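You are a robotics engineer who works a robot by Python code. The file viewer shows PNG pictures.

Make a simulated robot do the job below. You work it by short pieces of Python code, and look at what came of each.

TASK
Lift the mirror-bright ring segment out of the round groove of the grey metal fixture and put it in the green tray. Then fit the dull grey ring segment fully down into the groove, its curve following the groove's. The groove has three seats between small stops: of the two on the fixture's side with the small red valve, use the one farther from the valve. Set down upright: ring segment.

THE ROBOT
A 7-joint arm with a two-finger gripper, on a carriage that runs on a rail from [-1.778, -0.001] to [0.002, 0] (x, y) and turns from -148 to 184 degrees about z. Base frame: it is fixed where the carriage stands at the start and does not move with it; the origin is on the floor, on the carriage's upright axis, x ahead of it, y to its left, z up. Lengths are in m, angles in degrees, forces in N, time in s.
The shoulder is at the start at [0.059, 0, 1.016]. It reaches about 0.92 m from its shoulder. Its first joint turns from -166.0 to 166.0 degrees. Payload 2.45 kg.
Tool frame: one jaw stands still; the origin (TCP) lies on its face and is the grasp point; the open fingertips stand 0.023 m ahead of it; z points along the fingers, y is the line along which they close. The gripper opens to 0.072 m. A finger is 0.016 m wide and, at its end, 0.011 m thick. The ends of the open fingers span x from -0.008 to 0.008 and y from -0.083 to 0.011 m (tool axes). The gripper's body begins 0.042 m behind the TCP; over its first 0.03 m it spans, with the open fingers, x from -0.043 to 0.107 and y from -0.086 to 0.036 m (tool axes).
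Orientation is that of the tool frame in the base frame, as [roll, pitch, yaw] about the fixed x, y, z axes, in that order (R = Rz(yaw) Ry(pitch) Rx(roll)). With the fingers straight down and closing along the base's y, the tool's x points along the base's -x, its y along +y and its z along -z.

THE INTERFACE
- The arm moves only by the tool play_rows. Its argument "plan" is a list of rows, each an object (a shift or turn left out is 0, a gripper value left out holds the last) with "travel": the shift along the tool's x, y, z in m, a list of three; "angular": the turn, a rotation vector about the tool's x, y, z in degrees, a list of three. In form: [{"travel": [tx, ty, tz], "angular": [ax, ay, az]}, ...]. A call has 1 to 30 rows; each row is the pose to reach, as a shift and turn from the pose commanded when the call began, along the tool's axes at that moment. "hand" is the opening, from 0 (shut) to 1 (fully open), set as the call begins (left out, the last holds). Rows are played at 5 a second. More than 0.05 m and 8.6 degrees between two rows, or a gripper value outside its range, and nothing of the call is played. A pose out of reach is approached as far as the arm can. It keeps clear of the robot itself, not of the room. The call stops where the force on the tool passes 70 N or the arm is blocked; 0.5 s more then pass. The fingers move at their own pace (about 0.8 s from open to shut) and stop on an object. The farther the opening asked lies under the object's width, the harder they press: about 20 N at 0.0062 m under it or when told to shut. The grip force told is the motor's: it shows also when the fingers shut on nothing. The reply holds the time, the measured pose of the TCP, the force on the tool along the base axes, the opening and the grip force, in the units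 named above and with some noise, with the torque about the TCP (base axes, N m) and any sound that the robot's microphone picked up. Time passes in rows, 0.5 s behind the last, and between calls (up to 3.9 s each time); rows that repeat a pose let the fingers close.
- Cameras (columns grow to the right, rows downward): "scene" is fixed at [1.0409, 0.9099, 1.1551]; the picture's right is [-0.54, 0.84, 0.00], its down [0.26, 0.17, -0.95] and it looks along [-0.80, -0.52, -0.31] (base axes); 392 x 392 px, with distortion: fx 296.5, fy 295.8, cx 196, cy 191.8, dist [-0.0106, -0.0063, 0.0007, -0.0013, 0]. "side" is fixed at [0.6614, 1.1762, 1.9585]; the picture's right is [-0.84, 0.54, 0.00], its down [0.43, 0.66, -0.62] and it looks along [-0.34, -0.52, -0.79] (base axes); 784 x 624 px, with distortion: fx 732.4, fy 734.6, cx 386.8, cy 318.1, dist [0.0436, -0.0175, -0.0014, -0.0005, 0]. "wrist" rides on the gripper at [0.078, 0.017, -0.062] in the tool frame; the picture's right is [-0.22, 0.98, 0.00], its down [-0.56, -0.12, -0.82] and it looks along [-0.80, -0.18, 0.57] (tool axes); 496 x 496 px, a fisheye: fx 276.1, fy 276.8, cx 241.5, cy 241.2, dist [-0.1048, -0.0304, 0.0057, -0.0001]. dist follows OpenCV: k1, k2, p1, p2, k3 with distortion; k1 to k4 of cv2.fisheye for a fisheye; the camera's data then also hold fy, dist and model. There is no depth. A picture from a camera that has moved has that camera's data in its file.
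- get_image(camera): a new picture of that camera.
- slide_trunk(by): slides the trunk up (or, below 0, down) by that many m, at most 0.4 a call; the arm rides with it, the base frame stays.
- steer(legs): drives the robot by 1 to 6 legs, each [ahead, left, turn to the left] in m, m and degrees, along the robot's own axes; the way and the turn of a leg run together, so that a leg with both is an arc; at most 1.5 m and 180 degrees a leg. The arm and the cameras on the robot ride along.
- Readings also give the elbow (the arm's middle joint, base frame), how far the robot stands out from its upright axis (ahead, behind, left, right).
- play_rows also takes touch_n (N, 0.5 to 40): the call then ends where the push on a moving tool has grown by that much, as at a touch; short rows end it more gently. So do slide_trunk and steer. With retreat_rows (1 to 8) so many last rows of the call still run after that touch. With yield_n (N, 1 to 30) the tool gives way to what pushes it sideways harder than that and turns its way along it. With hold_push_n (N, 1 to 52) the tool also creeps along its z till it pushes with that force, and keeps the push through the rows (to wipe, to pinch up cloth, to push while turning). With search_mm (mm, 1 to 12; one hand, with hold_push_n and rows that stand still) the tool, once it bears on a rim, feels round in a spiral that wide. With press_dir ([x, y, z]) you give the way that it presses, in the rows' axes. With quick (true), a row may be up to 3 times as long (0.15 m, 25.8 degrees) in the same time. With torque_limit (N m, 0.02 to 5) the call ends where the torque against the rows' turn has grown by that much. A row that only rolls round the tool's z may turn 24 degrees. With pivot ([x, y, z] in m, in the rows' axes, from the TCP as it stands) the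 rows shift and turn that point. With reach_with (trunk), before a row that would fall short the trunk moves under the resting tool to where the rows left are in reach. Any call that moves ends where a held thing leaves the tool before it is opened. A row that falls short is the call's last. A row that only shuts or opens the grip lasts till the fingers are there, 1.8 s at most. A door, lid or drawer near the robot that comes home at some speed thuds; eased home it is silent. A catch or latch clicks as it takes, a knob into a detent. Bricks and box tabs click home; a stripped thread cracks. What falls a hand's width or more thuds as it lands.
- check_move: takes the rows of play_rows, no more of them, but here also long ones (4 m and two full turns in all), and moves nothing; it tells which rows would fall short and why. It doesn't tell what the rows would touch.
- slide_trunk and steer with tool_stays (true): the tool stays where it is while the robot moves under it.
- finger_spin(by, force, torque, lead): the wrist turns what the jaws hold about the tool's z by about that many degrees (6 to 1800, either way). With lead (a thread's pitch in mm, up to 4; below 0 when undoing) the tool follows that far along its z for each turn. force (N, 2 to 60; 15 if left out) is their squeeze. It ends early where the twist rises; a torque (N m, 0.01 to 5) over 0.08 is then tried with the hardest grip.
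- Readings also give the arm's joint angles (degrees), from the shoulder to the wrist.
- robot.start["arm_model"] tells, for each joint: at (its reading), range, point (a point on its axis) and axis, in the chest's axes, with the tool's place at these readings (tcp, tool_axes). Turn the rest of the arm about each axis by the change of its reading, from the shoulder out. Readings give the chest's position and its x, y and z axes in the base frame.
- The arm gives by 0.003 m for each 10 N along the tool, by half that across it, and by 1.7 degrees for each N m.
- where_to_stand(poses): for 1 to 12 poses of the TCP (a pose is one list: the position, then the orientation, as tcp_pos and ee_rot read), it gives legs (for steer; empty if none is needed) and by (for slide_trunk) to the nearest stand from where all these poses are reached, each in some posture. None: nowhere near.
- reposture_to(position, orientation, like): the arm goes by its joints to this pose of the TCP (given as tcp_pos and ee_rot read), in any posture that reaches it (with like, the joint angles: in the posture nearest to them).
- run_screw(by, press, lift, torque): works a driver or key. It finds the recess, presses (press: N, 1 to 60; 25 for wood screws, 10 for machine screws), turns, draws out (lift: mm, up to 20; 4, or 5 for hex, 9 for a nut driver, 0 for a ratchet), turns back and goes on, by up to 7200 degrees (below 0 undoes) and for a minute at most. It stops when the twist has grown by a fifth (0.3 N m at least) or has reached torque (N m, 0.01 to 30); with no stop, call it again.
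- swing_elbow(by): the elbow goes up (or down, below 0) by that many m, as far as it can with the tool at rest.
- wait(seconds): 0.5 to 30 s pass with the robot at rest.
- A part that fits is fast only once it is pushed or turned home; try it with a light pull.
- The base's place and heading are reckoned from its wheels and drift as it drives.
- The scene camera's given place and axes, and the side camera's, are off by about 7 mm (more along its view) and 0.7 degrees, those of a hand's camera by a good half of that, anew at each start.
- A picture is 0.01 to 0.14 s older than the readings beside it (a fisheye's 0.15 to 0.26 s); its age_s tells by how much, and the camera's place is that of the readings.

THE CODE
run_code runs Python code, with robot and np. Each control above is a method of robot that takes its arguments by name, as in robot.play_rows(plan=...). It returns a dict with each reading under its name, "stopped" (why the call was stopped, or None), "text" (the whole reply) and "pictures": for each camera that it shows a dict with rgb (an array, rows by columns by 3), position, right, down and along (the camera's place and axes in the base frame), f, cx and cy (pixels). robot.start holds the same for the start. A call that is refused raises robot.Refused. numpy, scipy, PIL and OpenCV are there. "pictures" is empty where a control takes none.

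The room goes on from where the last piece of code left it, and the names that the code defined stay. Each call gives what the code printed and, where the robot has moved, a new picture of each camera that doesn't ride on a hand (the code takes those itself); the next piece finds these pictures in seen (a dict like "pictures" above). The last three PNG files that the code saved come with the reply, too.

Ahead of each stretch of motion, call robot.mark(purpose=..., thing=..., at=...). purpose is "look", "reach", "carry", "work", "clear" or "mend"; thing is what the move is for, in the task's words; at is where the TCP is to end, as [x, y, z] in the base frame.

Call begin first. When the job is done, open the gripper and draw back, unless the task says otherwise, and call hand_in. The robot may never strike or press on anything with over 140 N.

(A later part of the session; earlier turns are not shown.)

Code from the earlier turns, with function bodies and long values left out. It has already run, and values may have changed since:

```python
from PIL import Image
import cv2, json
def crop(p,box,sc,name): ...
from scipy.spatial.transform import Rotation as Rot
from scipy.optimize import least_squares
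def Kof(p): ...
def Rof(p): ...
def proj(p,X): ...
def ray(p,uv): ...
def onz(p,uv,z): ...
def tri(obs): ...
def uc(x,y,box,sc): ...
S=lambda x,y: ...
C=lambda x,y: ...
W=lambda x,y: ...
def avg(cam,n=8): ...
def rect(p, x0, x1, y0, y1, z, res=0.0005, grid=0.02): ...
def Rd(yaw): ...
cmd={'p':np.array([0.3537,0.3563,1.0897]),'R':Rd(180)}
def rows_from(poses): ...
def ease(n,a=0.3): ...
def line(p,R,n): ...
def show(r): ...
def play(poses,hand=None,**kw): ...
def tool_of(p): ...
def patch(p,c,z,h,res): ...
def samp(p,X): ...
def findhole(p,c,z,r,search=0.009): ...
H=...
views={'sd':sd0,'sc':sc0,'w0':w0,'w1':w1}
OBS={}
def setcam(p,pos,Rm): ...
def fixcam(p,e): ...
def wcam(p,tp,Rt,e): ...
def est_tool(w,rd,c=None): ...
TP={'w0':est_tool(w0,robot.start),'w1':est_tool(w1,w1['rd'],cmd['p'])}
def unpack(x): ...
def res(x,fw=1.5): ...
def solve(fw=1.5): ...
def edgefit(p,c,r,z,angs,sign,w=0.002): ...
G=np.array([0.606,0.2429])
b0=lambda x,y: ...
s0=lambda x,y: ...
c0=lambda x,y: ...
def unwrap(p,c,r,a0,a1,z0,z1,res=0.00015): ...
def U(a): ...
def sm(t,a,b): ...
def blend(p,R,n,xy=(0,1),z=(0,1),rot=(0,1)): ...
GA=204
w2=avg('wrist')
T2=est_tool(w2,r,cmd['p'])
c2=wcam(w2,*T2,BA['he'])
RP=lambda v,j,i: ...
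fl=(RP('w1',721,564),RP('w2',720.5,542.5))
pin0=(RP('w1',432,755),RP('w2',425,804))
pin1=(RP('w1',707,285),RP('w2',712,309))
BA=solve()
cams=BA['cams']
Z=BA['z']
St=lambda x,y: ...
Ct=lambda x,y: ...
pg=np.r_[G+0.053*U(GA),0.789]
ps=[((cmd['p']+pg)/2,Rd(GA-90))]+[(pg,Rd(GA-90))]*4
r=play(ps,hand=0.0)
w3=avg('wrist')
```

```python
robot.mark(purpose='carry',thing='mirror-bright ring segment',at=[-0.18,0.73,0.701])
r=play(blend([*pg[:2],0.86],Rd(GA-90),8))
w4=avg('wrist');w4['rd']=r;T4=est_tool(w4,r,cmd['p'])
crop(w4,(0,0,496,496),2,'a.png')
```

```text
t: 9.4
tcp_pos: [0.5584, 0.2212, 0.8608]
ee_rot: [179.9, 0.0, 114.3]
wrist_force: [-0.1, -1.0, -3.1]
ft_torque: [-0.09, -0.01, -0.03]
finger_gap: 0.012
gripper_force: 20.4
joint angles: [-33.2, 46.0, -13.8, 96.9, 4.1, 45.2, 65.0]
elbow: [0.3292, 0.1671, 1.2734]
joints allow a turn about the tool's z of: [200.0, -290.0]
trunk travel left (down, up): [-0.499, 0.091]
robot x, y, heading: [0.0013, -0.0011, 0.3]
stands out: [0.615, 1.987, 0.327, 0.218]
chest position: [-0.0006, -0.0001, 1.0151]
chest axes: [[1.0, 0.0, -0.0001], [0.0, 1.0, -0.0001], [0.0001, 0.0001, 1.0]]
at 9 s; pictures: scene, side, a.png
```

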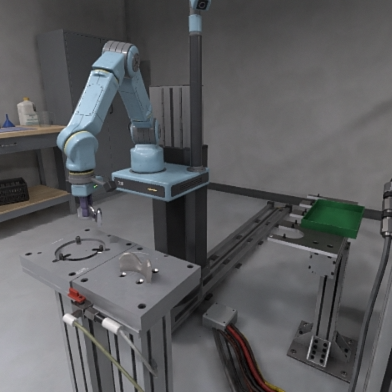

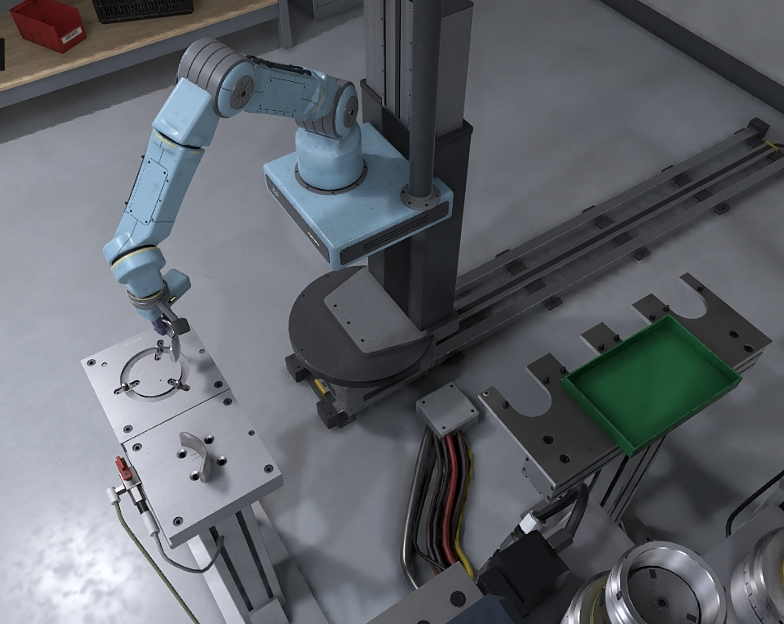

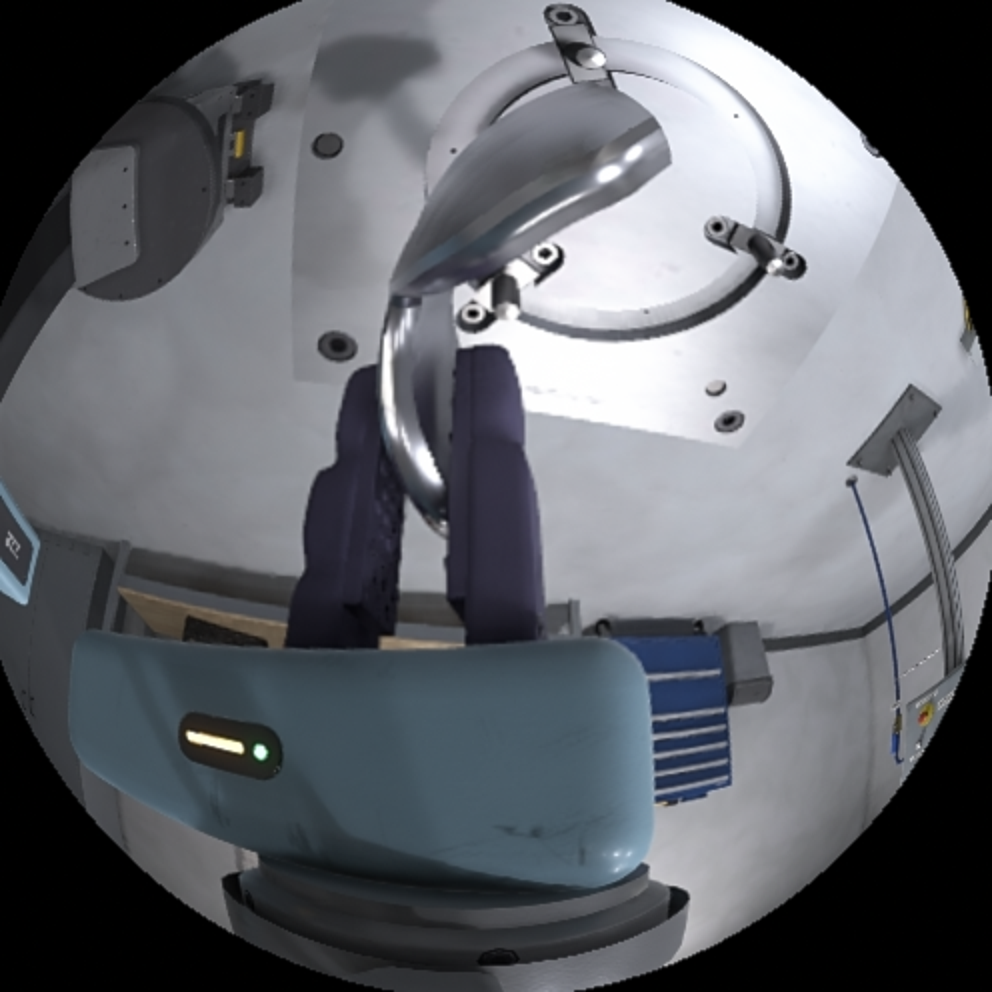

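```python
sd4=avg('side');sc4=avg('scene')
def chest(r):
    A=np.array(r['chest axes']); return np.array(r['chest position']),np.degrees(np.arctan2(A[0,1],A[0,0]))
def steer(legs,r0):
    r=robot.steer(legs=legs);print(r['text'])
    (p0,a0),(p1,a1)=chest(r0),chest(r);Rz=Rot.from_euler('z',a1-a0,degrees=True)
    cmd['p']=p1+Rz.apply(cmd['p']-p0);cmd['R']=Rz*cmd['R'];print(cmd['p'],cmd['R'].as_euler('xyz',degrees=True));return r
r=steer([[0,0,80]],r)
w5=avg('wrist');w5['rd']=r;T5=est_tool(w5,r,cmd['p'])
crop(w5,(0,0,496,496),2,'a.png')
for p in ([-0.18,0.73],[-0.19,0.74],[-0.2,0.75]):
    print(p,robot.check_move(plan=rows_from([([*p,0.76],Rd(183)),([*p,0.695],Rd(183)),([*p,0.865],Rd(183))]))['text'])
```

```text
t: 11.5
tcp_pos: [0.5473, 0.2421, 0.862]
ee_rot: [179.9, -0.1, 116.4]
wrist_force: [-0.1, 1.0, 0.3]
ft_torque: [0.01, 0.02, 0.02]
finger_gap: 0.0
gripper_force: 14.2
joint angles: [-33.0, 45.9, -13.7, 96.9, 4.1, 45.3, 64.9]
elbow: [0.3245, 0.1795, 1.271]
trunk travel left (down, up): [-0.499, 0.091]
robot x, y, heading: [-0.0018, -0.0026, 2.0]
stands out: [0.615, 1.991, 0.327, 0.218]
chest position: [-0.0007, -0.0001, 1.0152]
chest axes: [[0.9993, 0.0386, 0.0], [-0.0386, 0.9993, 0.0], [0.0, 0.0, 1.0]]
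stopped in leg 1: the held thing left the tool; the commanded pose is now the measured one
[0.5485 0.2427 0.8601] [-180.        0.      116.2121]
[-0.18, 0.73] would fall short: row 1, 2, 3 (row 1: the arm is stretched; short by 0.049 m and 4.0 degrees; no clear posture reaches the last pose from here; it does with the tool turned by [30.0, 2.0, 0.0] degrees about the base axes; with reach_with the robot looks for a place from which the rows are in reach)
[-0.19, 0.74] would fall short: row 1, 2, 3 (row 1: the arm is stretched; short by 0.062 m and 5.0 degrees; no clear posture reaches the last pose from here; with reach_with the robot looks for a place from which the rows are in reach)
[-0.2, 0.75] would fall short: row 1, 2, 3 (row 1: the arm is stretched; short by 0.085 m and 7.0 degrees; no clear posture reaches the last pose from here; with reach_with the robot looks for a place from which the rows are in reach)
at 11 s; pictures: scene, side, a.png
```

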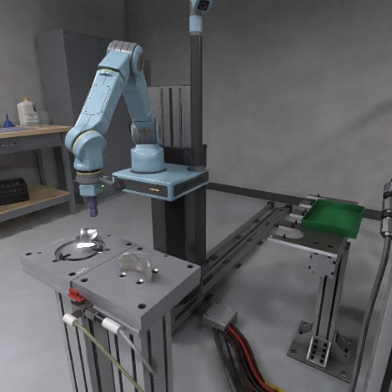

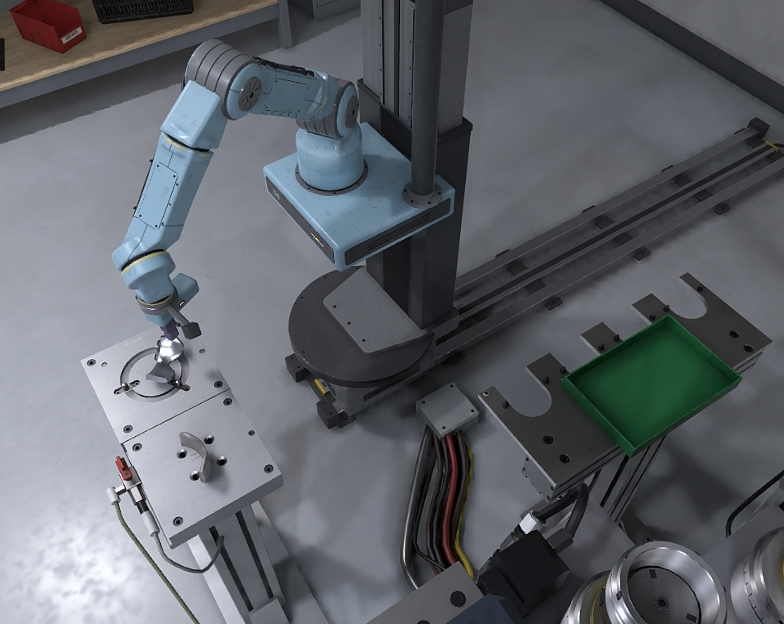

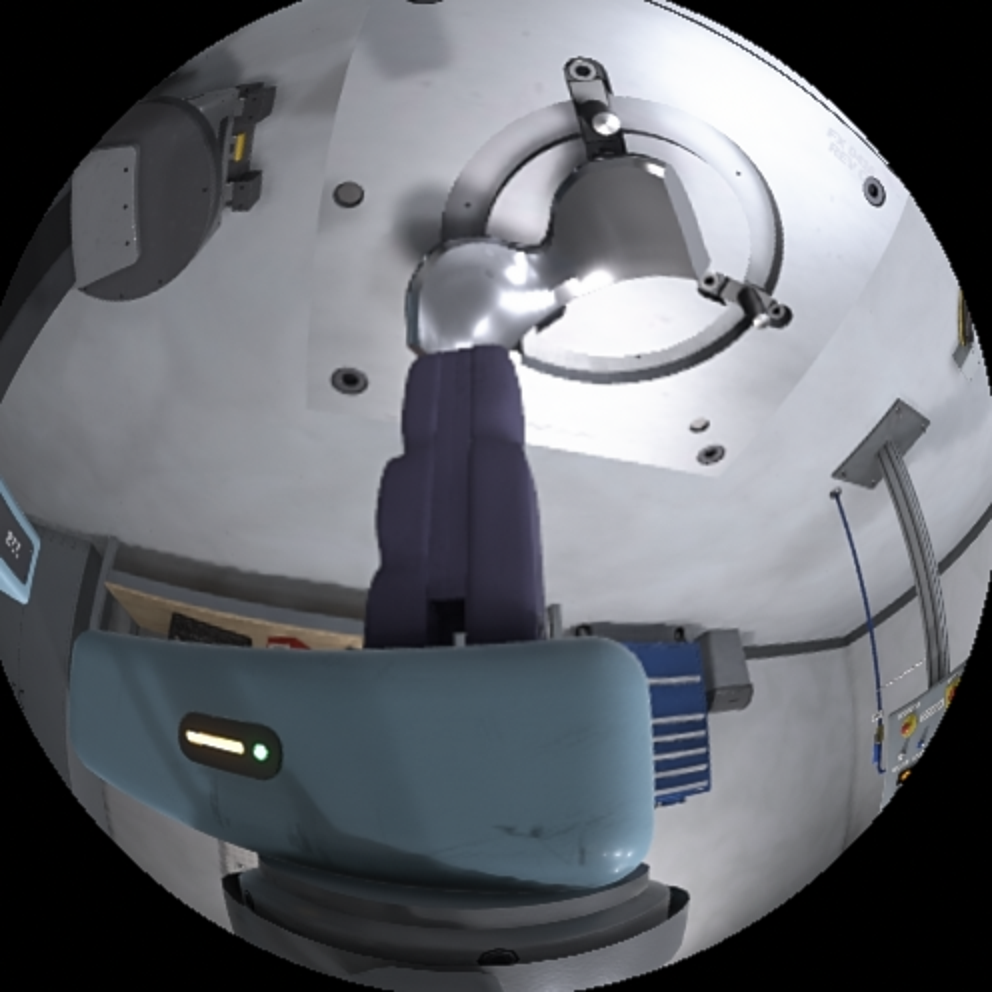

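```python
w6=avg('wrist',12);sd6=avg('side',12);sc6=avg('scene',12)
print(w6['position'],w5['position'],np.abs(w6['rgb'].astype(int)-w5['rgb']).mean())
crop(w6,(185,20,410,205),5,'a.png')
crop(sd6,(115,315,215,410),10,'b.png')
crop(sc6,(50,200,130,270),12,'c.png')
```

```text
[0.5291 0.3179 0.9247] [0.5291 0.3179 0.9247] 2.1652616090010404
at 11 s; pictures: a.png, b.png, c.png
```

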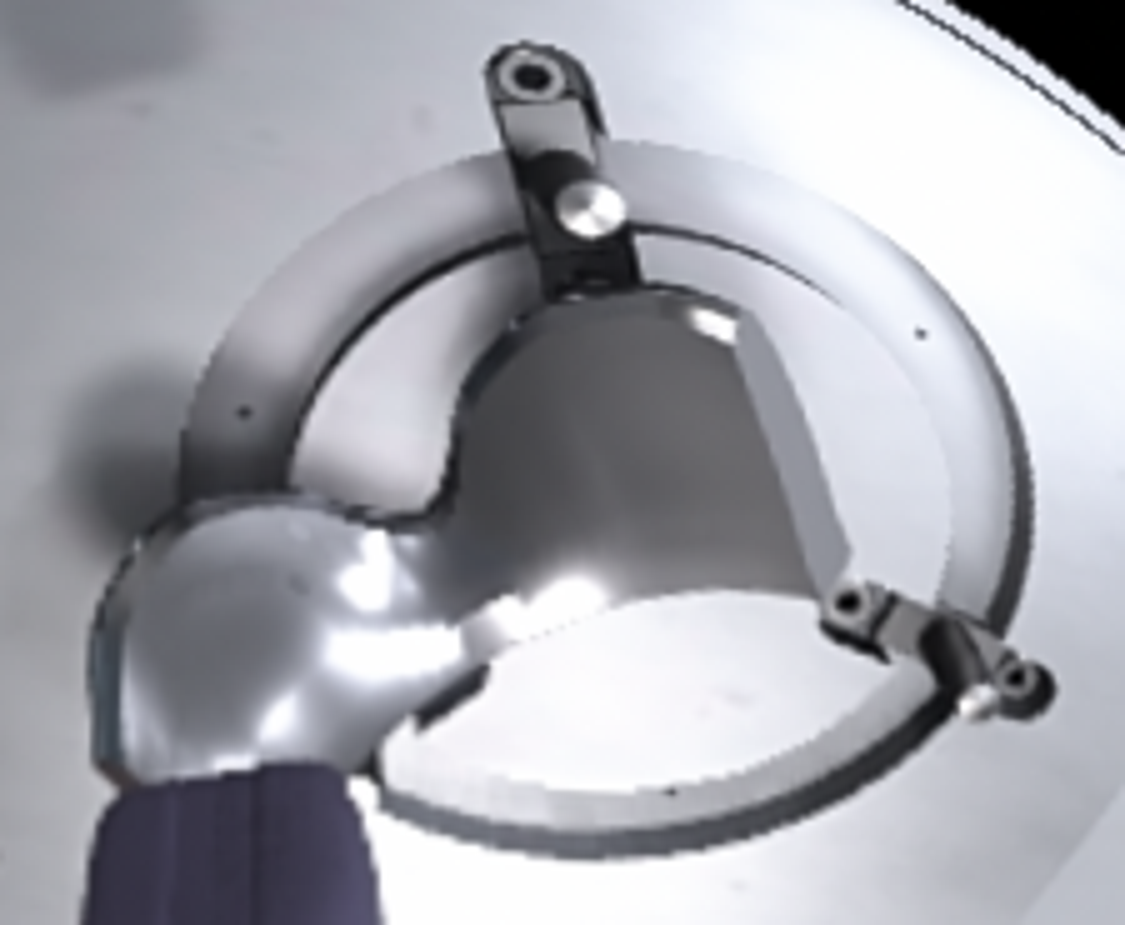

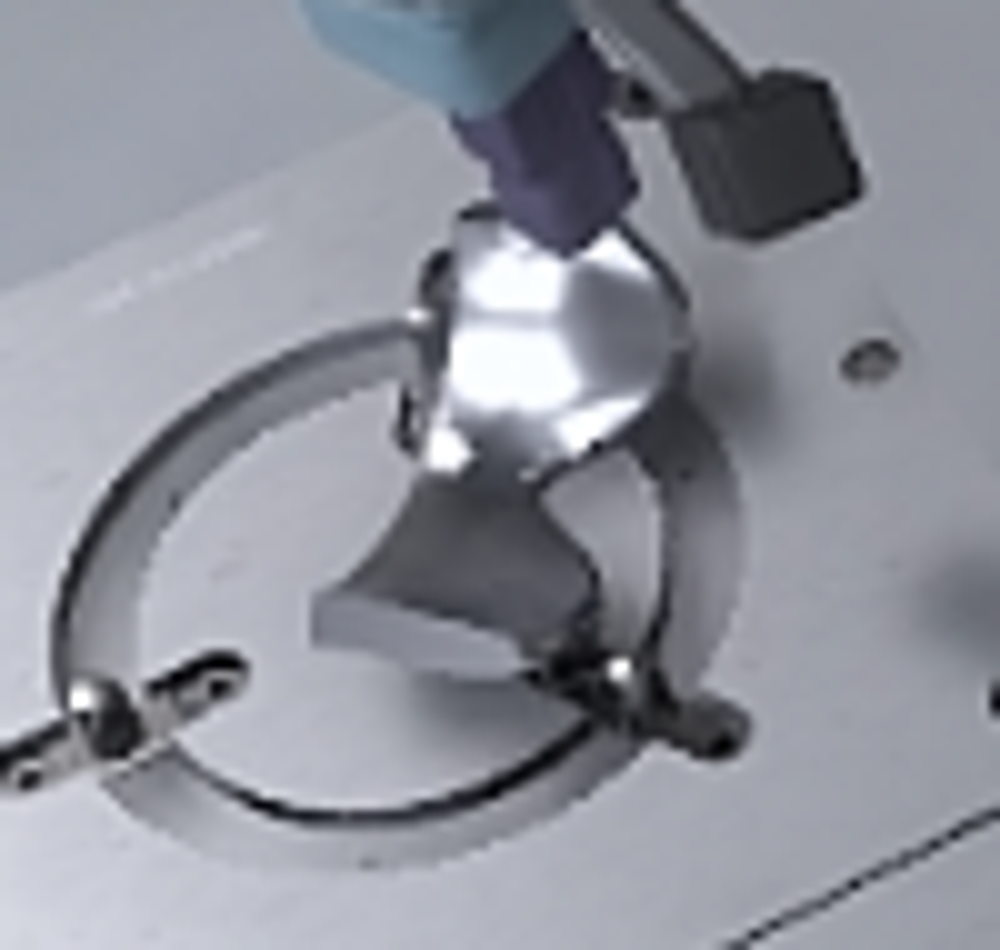

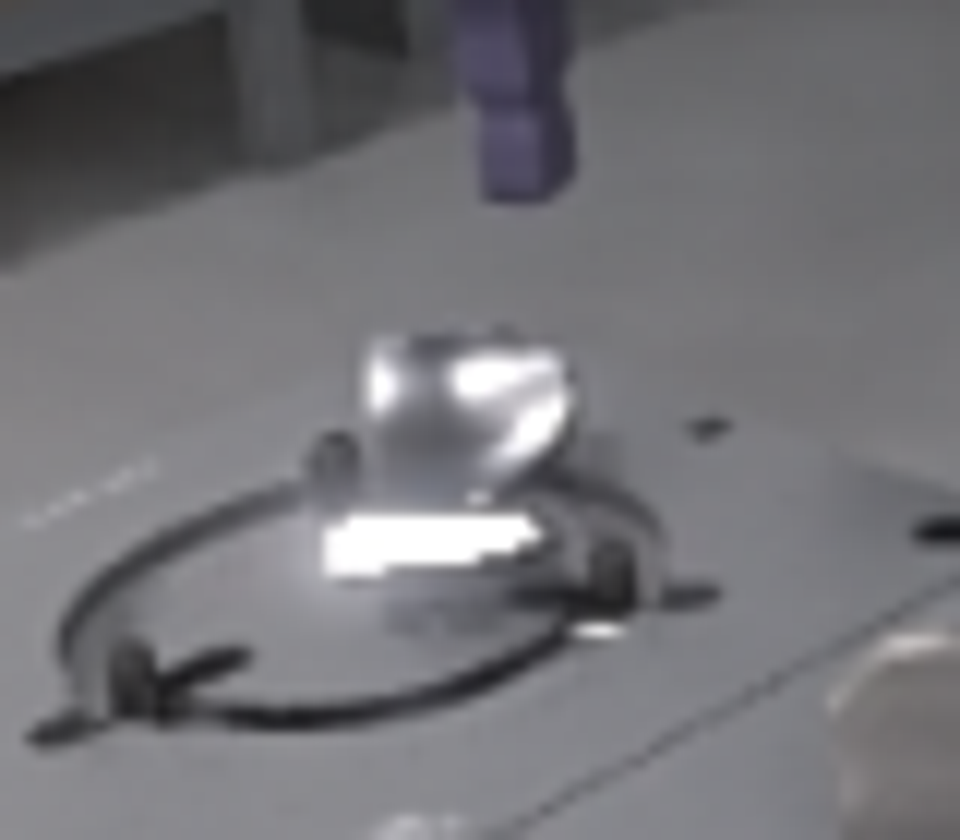

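```python
def cr(p,box,sc):
    im=Image.fromarray(p['rgb']).crop(box);return np.array(im.resize((im.width*sc,im.height*sc),Image.BICUBIC))
Image.fromarray(np.hstack([cr(w,(160,20,360,290),3) for w in (w2,w3,w4)])).save('a.png')
Image.fromarray(np.hstack([cr(sc4,(65,185,125,245),10),cr(sd4,(135,305,195,365),10)])).save('b.png')
print(w5['rd'].keys())
Image.fromarray(np.hstack([cr(w,(165,125,265,285),6) for w in (w3,w4)])).save('c.png')
```

```text
dict_keys(['stopped', 'text', 't', 'tcp_pos', 'ee_rot', 'wrist_force', 'ft_torque', 'finger_gap', 'gripper_force', 'joint angles', 'elbow', 'trunk travel left (down, up)', 'robot x, y, heading', 'stands out', 'chest position', 'chest axes', 'stopped in leg 1', 'pictures'])
at 11 s; pictures: a.png, b.png, c.png
```

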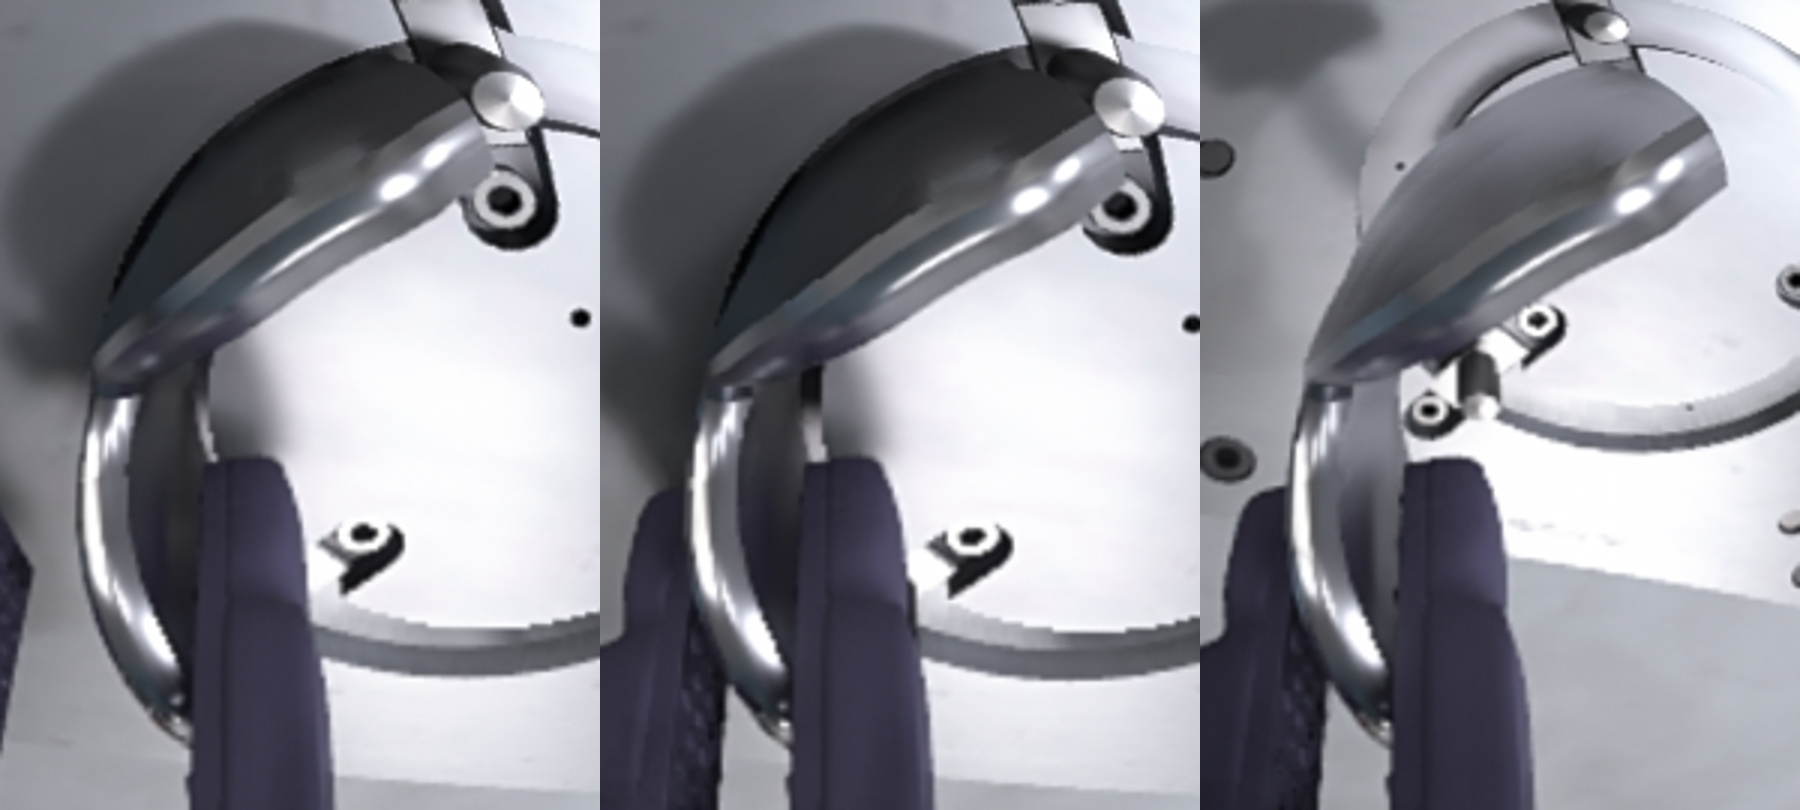

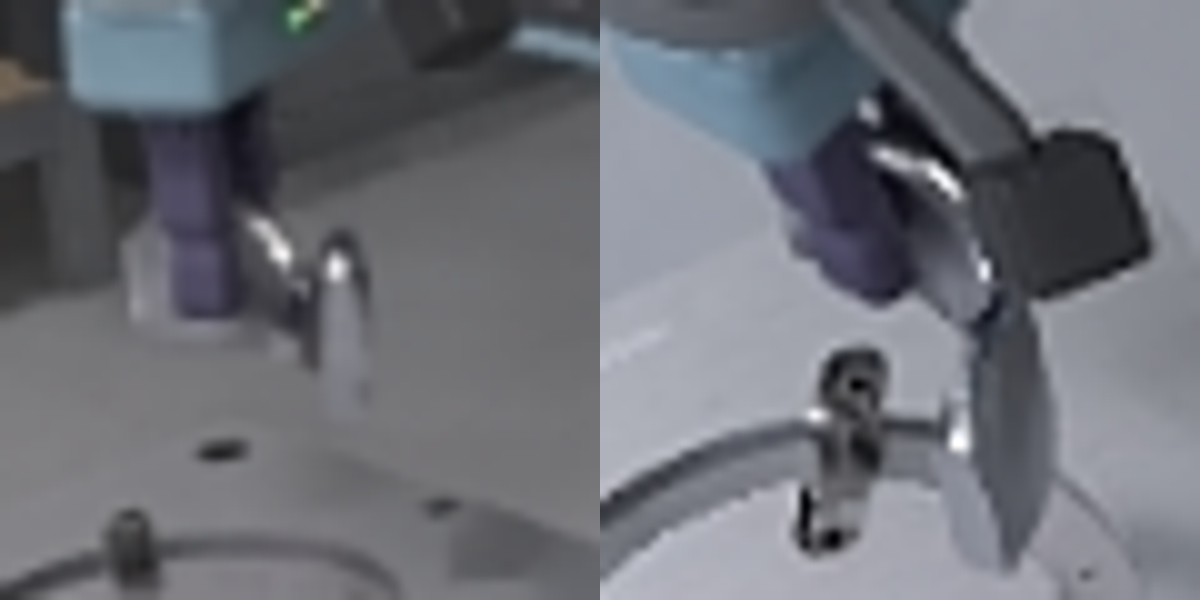

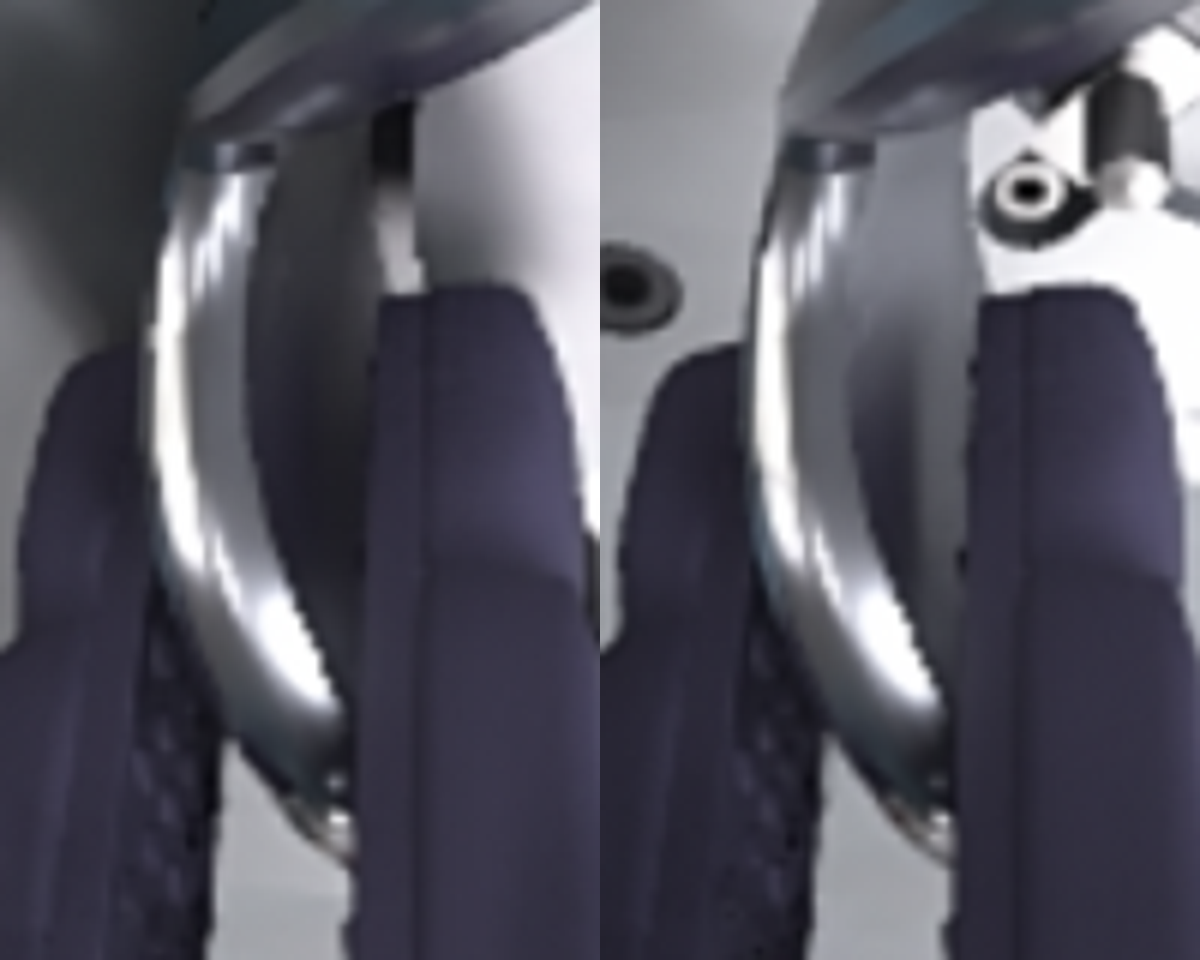

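```python
views['w4']=w4;views['w6']=w6;TP['w4']=T4;TP['w6']=est_tool(w6,w5['rd'],cmd['p'])
for v in('w4','w6'): cams[v]=wcam(views[v],*TP[v],BA['he'])
for v,ks in [('w4',['Ah','Anl','Afl']),('w6',['Ah','Anl','Afl','Afm'])]:
  for k in ks:
    c,rr=findhole(cams[v],BA['P'][k],Z,H[k][2],search=0.005);print(v,k,c-BA['P'][k],rr);OBS[v,k]=proj(cams[v],[*c,Z])[0]
BA=solve();cams=BA['cams'];Z=BA['z']
A6=lambda x,y:uc(x,y,(185,20),5);S6=lambda x,y:uc(x,y,(115,315),10);C6=lambda x,y:uc(x,y,(50,200),12)
for nm,o in {'E1 in':[('w6',A6(820,597)),('sd',S6(316,596)),('sc',C6(325,522))],'E1 out':[('w6',A6(852,553)),('sd',S6(313,642)),('sc',C6(328,575))],
 'E1 top':[('w6',A6(742,312)),('sd',S6(535,670)),('sc',C6(541,530))],'E2 in':[('sd',S6(457,222)),('sc',C6(370,342))],'notch':[('w6',A6(430,515)),('sd',S6(540,490))]}.items():
    print(nm,*tri([(cams[a],b) for a,b in o]))
Image.fromarray(rect(cams['w6'],0.50,0.68,0.14,0.32,Z+0.015,res=0.0002,grid=0.01)).save('a.png')
```

```text
w4 Ah [ 0.0001 -0.    ] 0.005299880825633853
w4 Anl [ 0.0001 -0.0004] 0.008323095309850372
w4 Afl [ 0.0007 -0.0003] 0.008452247682396866
w6 Ah [-0.0004  0.0003] 0.005326132484211578
w6 Anl [-0.0005  0.0005] 0.008179326216681194
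w6 Afl [-0.0012  0.0004] 0.008137422208080681
w6 Afm [-0.0007  0.0004] 0.008353647908938172
cost 12.715412036302984 z 0.7586841237786827 0.0007213773821988981
sd [ 0.0017 -0.0068 -0.0023] [-0.0648 -0.1892 -0.3311]
sc [0.001  0.0035 0.0004] [-0.2988  0.1109  0.4254]
he [ 0.0008  0.0045 -0.0008] [-0.2136  0.248  -0.4423]
{'Afl': array([0.7008, 0.1496]), 'Anl': array([0.5174, 0.1547]), 'Anm': array([0.5138, 0.3339]), 'Afm': array([0.6949, 0.332 ]), 'Bnm': array([0.5159, 0.3794]), 'Bfm': array([0.6948, 0.377 ]), 'Bnr': array([0.5152, 0.547 ]), 'Bfr': array([0.6889, 0.5494]), 'Ah': array([0.5076, 0.2438]), 'Bh': array([0.5078, 0.4648]), 'dot': array([0.603 , 0.2633]), 'Ah2': array([0.681 , 0.1683])} [0.0007 0.001 ]
centre [0.6067 0.2425]
[-0.  -0.5 -0.3  0.4  0.4 -0.4  0.4  0.4  0.1 -0.4  0.1  0.1 -0.2 -0.  -0.4  0.   0.1  0.5 -0.  -0.   0.1 -0.1 -0.4 -0.2 -0.2  0.2 -0.   0.   0.1
  0.5  0.1  0.3  0.1 -0.4  0.3  0.6 -0.  -0.6 -0.3  0.   0.3  0.3 -0.3 -0.   0.  -0.3  0.3 -0.2 -0.4  0.4 -0.1  0.3 -0.  -0.4  0.6 -0.1 -0.3 -0.3
  0.1  0.3 -0.3 -0.   0.  -0.4  0.  -0.  -0.1  0.1  0.2 -0.2 -0.3 -0.1 -0.1 -0.  -0.1  0.2  0.7  0.  -0.2  0.2 -1.7 -0.1  0.5 -0.9  1.3  0.7 -0.1
 -0.4  0.5  0.6  0.7 -0.6 -0.2 -0.6 -0.4 -0.3  0.2 -1.  -0.3 -0.1 -0.3 -0.5  0.1  0.5  0.1 -0.4  0.2  0.6  0.3  1.5 -0.3 -0.5  0.6 -1.1 -0.3  0.1
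 -0.1 -0.   0.1  0.3  0.4  0.2 -0.6 -0.3 -0.2 -0.6 -0.4 -0.1  0.7  0.3  0.3  0.1 -0.4 -0.1 -0.8  0.2  0.2 -0.1  0.7 -0.   0.8 -0.2 -0.3  0.3]
E1 in [0.6217 0.2554 0.7846] [array([1. , 1.2]), array([-0. , -0.4]), array([0.4, 0.4])]
E1 out [0.6266 0.2603 0.7765] [array([-0.4,  0.5]), array([-0.1,  0.3]), array([ 0.1, -0.1])]
E1 top [0.5939 0.291  0.7815] [array([-0.9, -2.7]), array([-0.5, -0.5]), array([-0.2,  0.1])]
E2 in [0.5656 0.1944 0.793 ] [array([0.1, 0.1]), array([-0.1, -0. ])]
notch [0.5752 0.2385 0.7616] [array([-0.1, -0.4]), array([-0.1, -0.1])]
at 11 s; pictures: a.png
```

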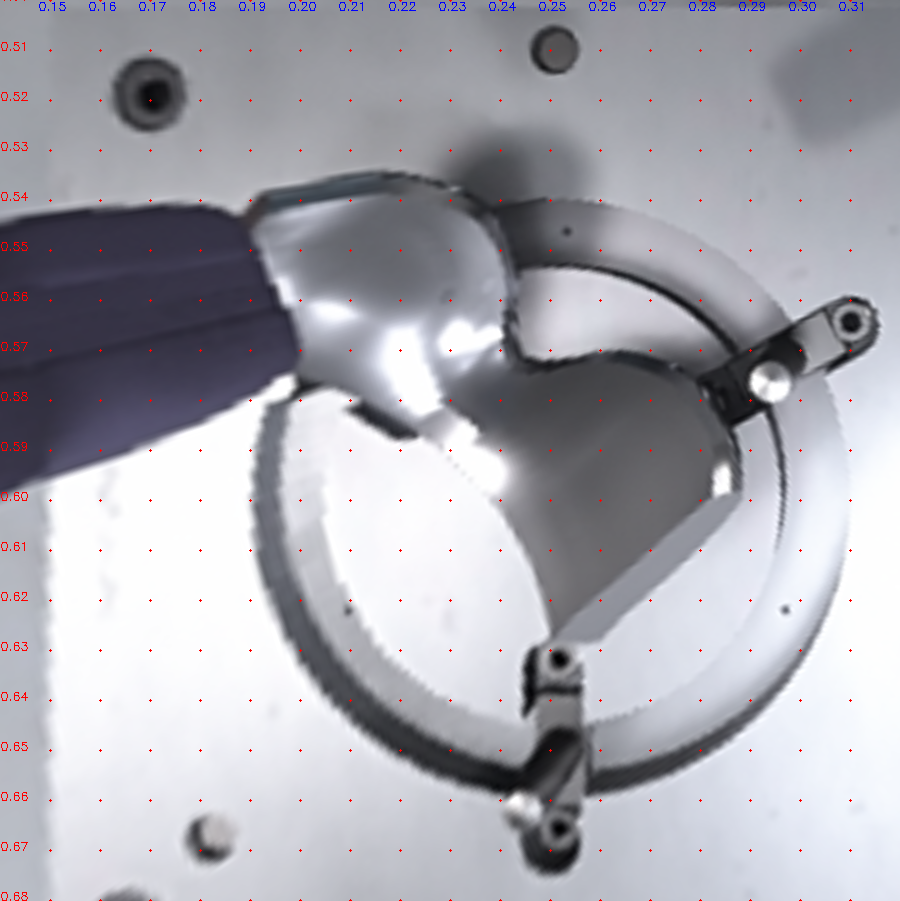

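```python
from scipy.interpolate import PchipInterpolator
from scipy.spatial import cKDTree
# segment frame: origin at ring centre on the bottom plane, +x through the notch, +z up
KN=np.array([0,5,10,16,23,31,39,46,52.])
def topcurve(sh):
    ph=np.linspace(0,60,241);f=PchipInterpolator(np.r_[-KN[:0:-1],KN],np.r_[sh['H'][:0:-1],sh['H']]);h=np.where(ph<52,f(np.minimum(ph,52)),f(52)+(ph-52)*f(52,1))
    return np.radians(ph)*sh['R'],h
def sdf(P,sh):
    r=np.hypot(P[:,0],P[:,1]);ph=abs(np.arctan2(P[:,1],P[:,0]));s=ph*sh['R'];h=P[:,2]
    cs,ch=topcurve(sh);Cv=np.c_[cs,ch];d,i=cKDTree(Cv).query(np.c_[s,h])
    tg=np.gradient(Cv,axis=0);tg/=np.linalg.norm(tg,axis=1)[:,None];al=((np.c_[s,h]-Cv[i])*tg[i]).sum(1);d=np.sqrt(np.maximum(d**2-np.minimum(al**2,0.0003**2),0))
    d=d*np.sign(h-np.interp(s,cs,ch))
    th=sh['t'];dt=np.hypot(np.maximum(d+th,0),r-sh['R'])-th
    return np.maximum(np.maximum(dt,-h),(ph-np.radians(sh['A']))*r)
def raymin(o,ds,pos,Rm,sh):
    cen=pos+Rm@[0.05,0,0.02];t0=ds@(cen-o);out=None
    for w,n in((0.065,66),(0.002,17)):
        ts=t0[:,None]+np.linspace(-w,w,n);P=o+ts[...,None]*ds[:,None,:]
        v=sdf((P.reshape(-1,3)-pos)@Rm,sh).reshape(ts.shape);t0=ts[np.arange(len(ts)),v.argmin(1)];out=v.min(1)
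    return out
A4=lambda x,y:uc(x-1200,y,(160,20),3)
SIL={'L':[('w6',[A6(*u) for u in[(820,597),(720,589),(620,603),(540,637),(852,553),(810,440),(765,325),(742,307),(700,290),(650,283),(560,298),(510,322),(470,365),(452,420),(446,480),(432,510),(400,514),(350,501),(280,491),(200,500),(140,535),(100,590),(85,650),(92,750)]]),
 ('sd',[S6(*u) for u in[(316,596),(313,642),(400,666),(480,678),(380,540),(415,480),(545,492),(575,535),(598,580),(580,466),(620,445),(688,330),(670,275),(470,205),(455,225),(448,350)]]),
 ('sc',[C6(*u) for u in[(370,340),(450,337),(530,338),(575,385),(560,445),(366,420),(328,575),(400,570)]])],
 'U':[('w4',[A4(*u) for u in[(1635,64),(1595,68),(1540,86),(1480,125),(1420,180),(1370,250),(1335,320),(1305,375),(1290,450),(1286,520),(1297,610),(1325,680),(1370,725),(1680,86),(1708,117),(1724,155),(1728,185),(1680,222),(1620,253),(1550,285),(1480,327),(1420,353),(1402,375),(1405,440)]])],
 'D':[('w0',[b0(*u) for u in[(157,378),(240,315),(350,260),(460,235),(560,240),(660,268),(740,328),(795,415),(826,490),(163,480),(200,522),(290,548),(370,522),(410,455),(440,370),(485,315),(780,508),(690,462)]]),
 ('sd',[s0(*u) for u in[(120,240),(180,250),(240,280),(290,320),(313,598),(366,604),(97,130),(140,95),(200,115),(270,160),(335,225),(318,380),(302,450)]]),
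 ('sc',[c0(*u) for u in[(705,415),(800,408),(900,435),(690,280),(725,238),(770,224),(978,294),(1005,527)]])]}
RAYS={k:[(cams[v]['position'],np.array([ray(cams[v],u) for u in us])) for v,us in L] for k,L in SIL.items()}
a_=np.array([-0.72,0.69,0]);a_/=np.linalg.norm(a_);x_=np.array([0,0,-1.]);RL0=np.c_[x_,np.cross(a_,x_),a_]
def unp(x):
    sh={'R':x[0],'t':x[1],'A':x[2]*1000,'H':x[3:12]}
    po={'L':(x[12:15],Rot.from_rotvec(x[15:18]*20).as_matrix()@RL0),'U':(x[18:21],(Rot.from_rotvec(x[21:24]*20)*Rot.from_euler('z',180,degrees=True)).as_matrix()),
        'D':(np.r_[x[24:26],Z],Rot.from_euler('z',np.pi+x[26]*20).as_matrix())}
    return sh,po
def rs(x):
    sh,po=unp(x);r=[]
    for k in RAYS:
        for (v,_),(o,ds) in zip(SIL[k],RAYS[k]): r+=list(raymin(o,ds,*po[k],sh)/{'w6':.0003,'w4':.0002,'w0':.0006,'sd':.0006,'sc':.001}[v])
    r+=list(x[21:23]*20/0.01)+[(x[20]-(0.7513+0.071))/0.001]+list(np.diff(x[3:12],2)/0.01)
    return np.array(r)
x0=np.r_[0.0585,0.0055,0.0515,[.018,.022,.031,.039,.044,.047,.046,.043,.039],[0.589,0.222,0.823],0,0,0,[0.606,0.243,0.822],0,0,0,0.6597,0.4616,0]
f=least_squares(rs,x0,x_scale=0.001,diff_step=None,loss='soft_l1',max_nfev=40,jac=lambda x:np.array([(rs(x+e*5e-5)-rs(x-e*5e-5))/1e-4 for e in np.eye(len(x))]).T)
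SH,PO=unp(f.x);print(f.cost,SH,PO,np.round(f.fun,1))
def segpts(sh,n=41):
    cs,ch=topcurve(sh);L=[];ph=np.radians(np.linspace(-sh['A'],sh['A'],n));h=np.interp(abs(ph)*sh['R'],cs,ch)
    for r,z in((sh['R']-sh['t'],0*h),(sh['R']+sh['t'],0*h),(sh['R'],h)): L.append(np.c_[r*np.cos(ph),r*np.sin(ph),z])
    for i in(0,-1):
        rr=sh['R']+sh['t']*np.array([-1,-1,0,1,1,-1]);zz=np.array([0,h[i]-sh['t'],h[i],h[i]-sh['t'],0,0]);L.append(np.c_[rr*np.cos(ph[i]),rr*np.sin(ph[i]),zz])
    return L
def over(img,cam,box,sc,lines,col=(255,0,0)):
    im=cr(img,box,sc).copy()
    for Lk in lines:
        uv=(proj(cam,Lk)-box[:2]+0.5)*sc-0.5;cv2.polylines(im,[np.round(uv).astype(np.int32)],False,col,1)
    return im
place=lambda po:[l@po[1].T+po[0] for l in segpts(SH)]
Image.fromarray(over(w6,cams['w6'],(185,20,410,205),5,place(PO['L']))).save('a.png')
Image.fromarray(np.hstack([over(sd6,cams['sd'],(125,320,205,400),8,place(PO['L'])),over(sc6,cams['sc'],(50,200,130,280),8,place(PO['L']))])).save('b.png')
Image.fromarray(over(w4,cams['w4'],(160,20,360,290),4,place(PO['U']))).save('c.png')
```

```text
128.83220308286218 {'R': np.float64(0.05952112563558051), 't': np.float64(0.0043955467706787675), 'A': np.float64(51.841106401780536), 'H': array([0.0237, 0.0275, 0.0357, 0.0403, 0.045 , 0.0464, 0.0464, 0.0424, 0.0465])} {'L': (array([0.5968, 0.2294, 0.822 ]), array([[-0.0664, -0.66  , -0.7483],
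       [-0.1034, -0.7414,  0.6631],
       [-0.9924,  0.1214, -0.019 ]])), 'U': (array([0.6075, 0.2386, 0.8232]), array([[-0.9917, -0.0883, -0.0935],
       [ 0.0901, -0.9958, -0.0157],
       [-0.0917, -0.024 ,  0.9955]])), 'D': (array([0.6592, 0.4641, 0.7587]), array([[-1.   ,  0.006,  0.   ],
       [-0.006, -1.   ,  0.   ],
       [ 0.   ,  0.   ,  1.   ]]))} [ 4.7  2.2 -0.4 -0.  -1.4 -0.8  3.3 -0.4  0.6  4.6  0.2  0.   2.7 -1.   0.2 -0.5 -0.4 -0.2 -0.1  1.   2.1 -2.1 -1.4  2.7  2.8  0.1 -0.1  0.2  0.2
 -1.2  1.6 -0.6 -0.4  0.9 -0.  -0.4 -1.9  0.2  0.1 -0.7 -0.2 -1.1 -2.9  1.3 -0.3  0.1  0.8 -3.2 -0.5  1.7  1.3 -2.5 -4.1 -2.5  0.3  8.4  7.4  2.4
 -4.2 -6.7  0.5  3.6  2.2 -1.1 -3.4  2.   1.1 -0.6 -0.5 -2.8  2.  -0.2  1.1 -0.6 -0.6 -0.4 -1.1 -1.3 -2.9  0.5  0.4  3.6 -1.3 -0.1  4.5 -1.  -7.
 -7.2 -1.5 -2.5  0.8 -0.1  1.3  1.9  1.3 -2.8 -4.3  0.4 -1.4  0.4  4.1 -1.6 -0.3 -0.  -0.5  0.6  0.2  0.8  0.9  0.1 -0.8  2.  -9.3  0.9  0.4 -0.4
  0.  -0.3 -0.1 -0.4  0.8]
at 11 s; pictures: a.png, b.png, c.png
```

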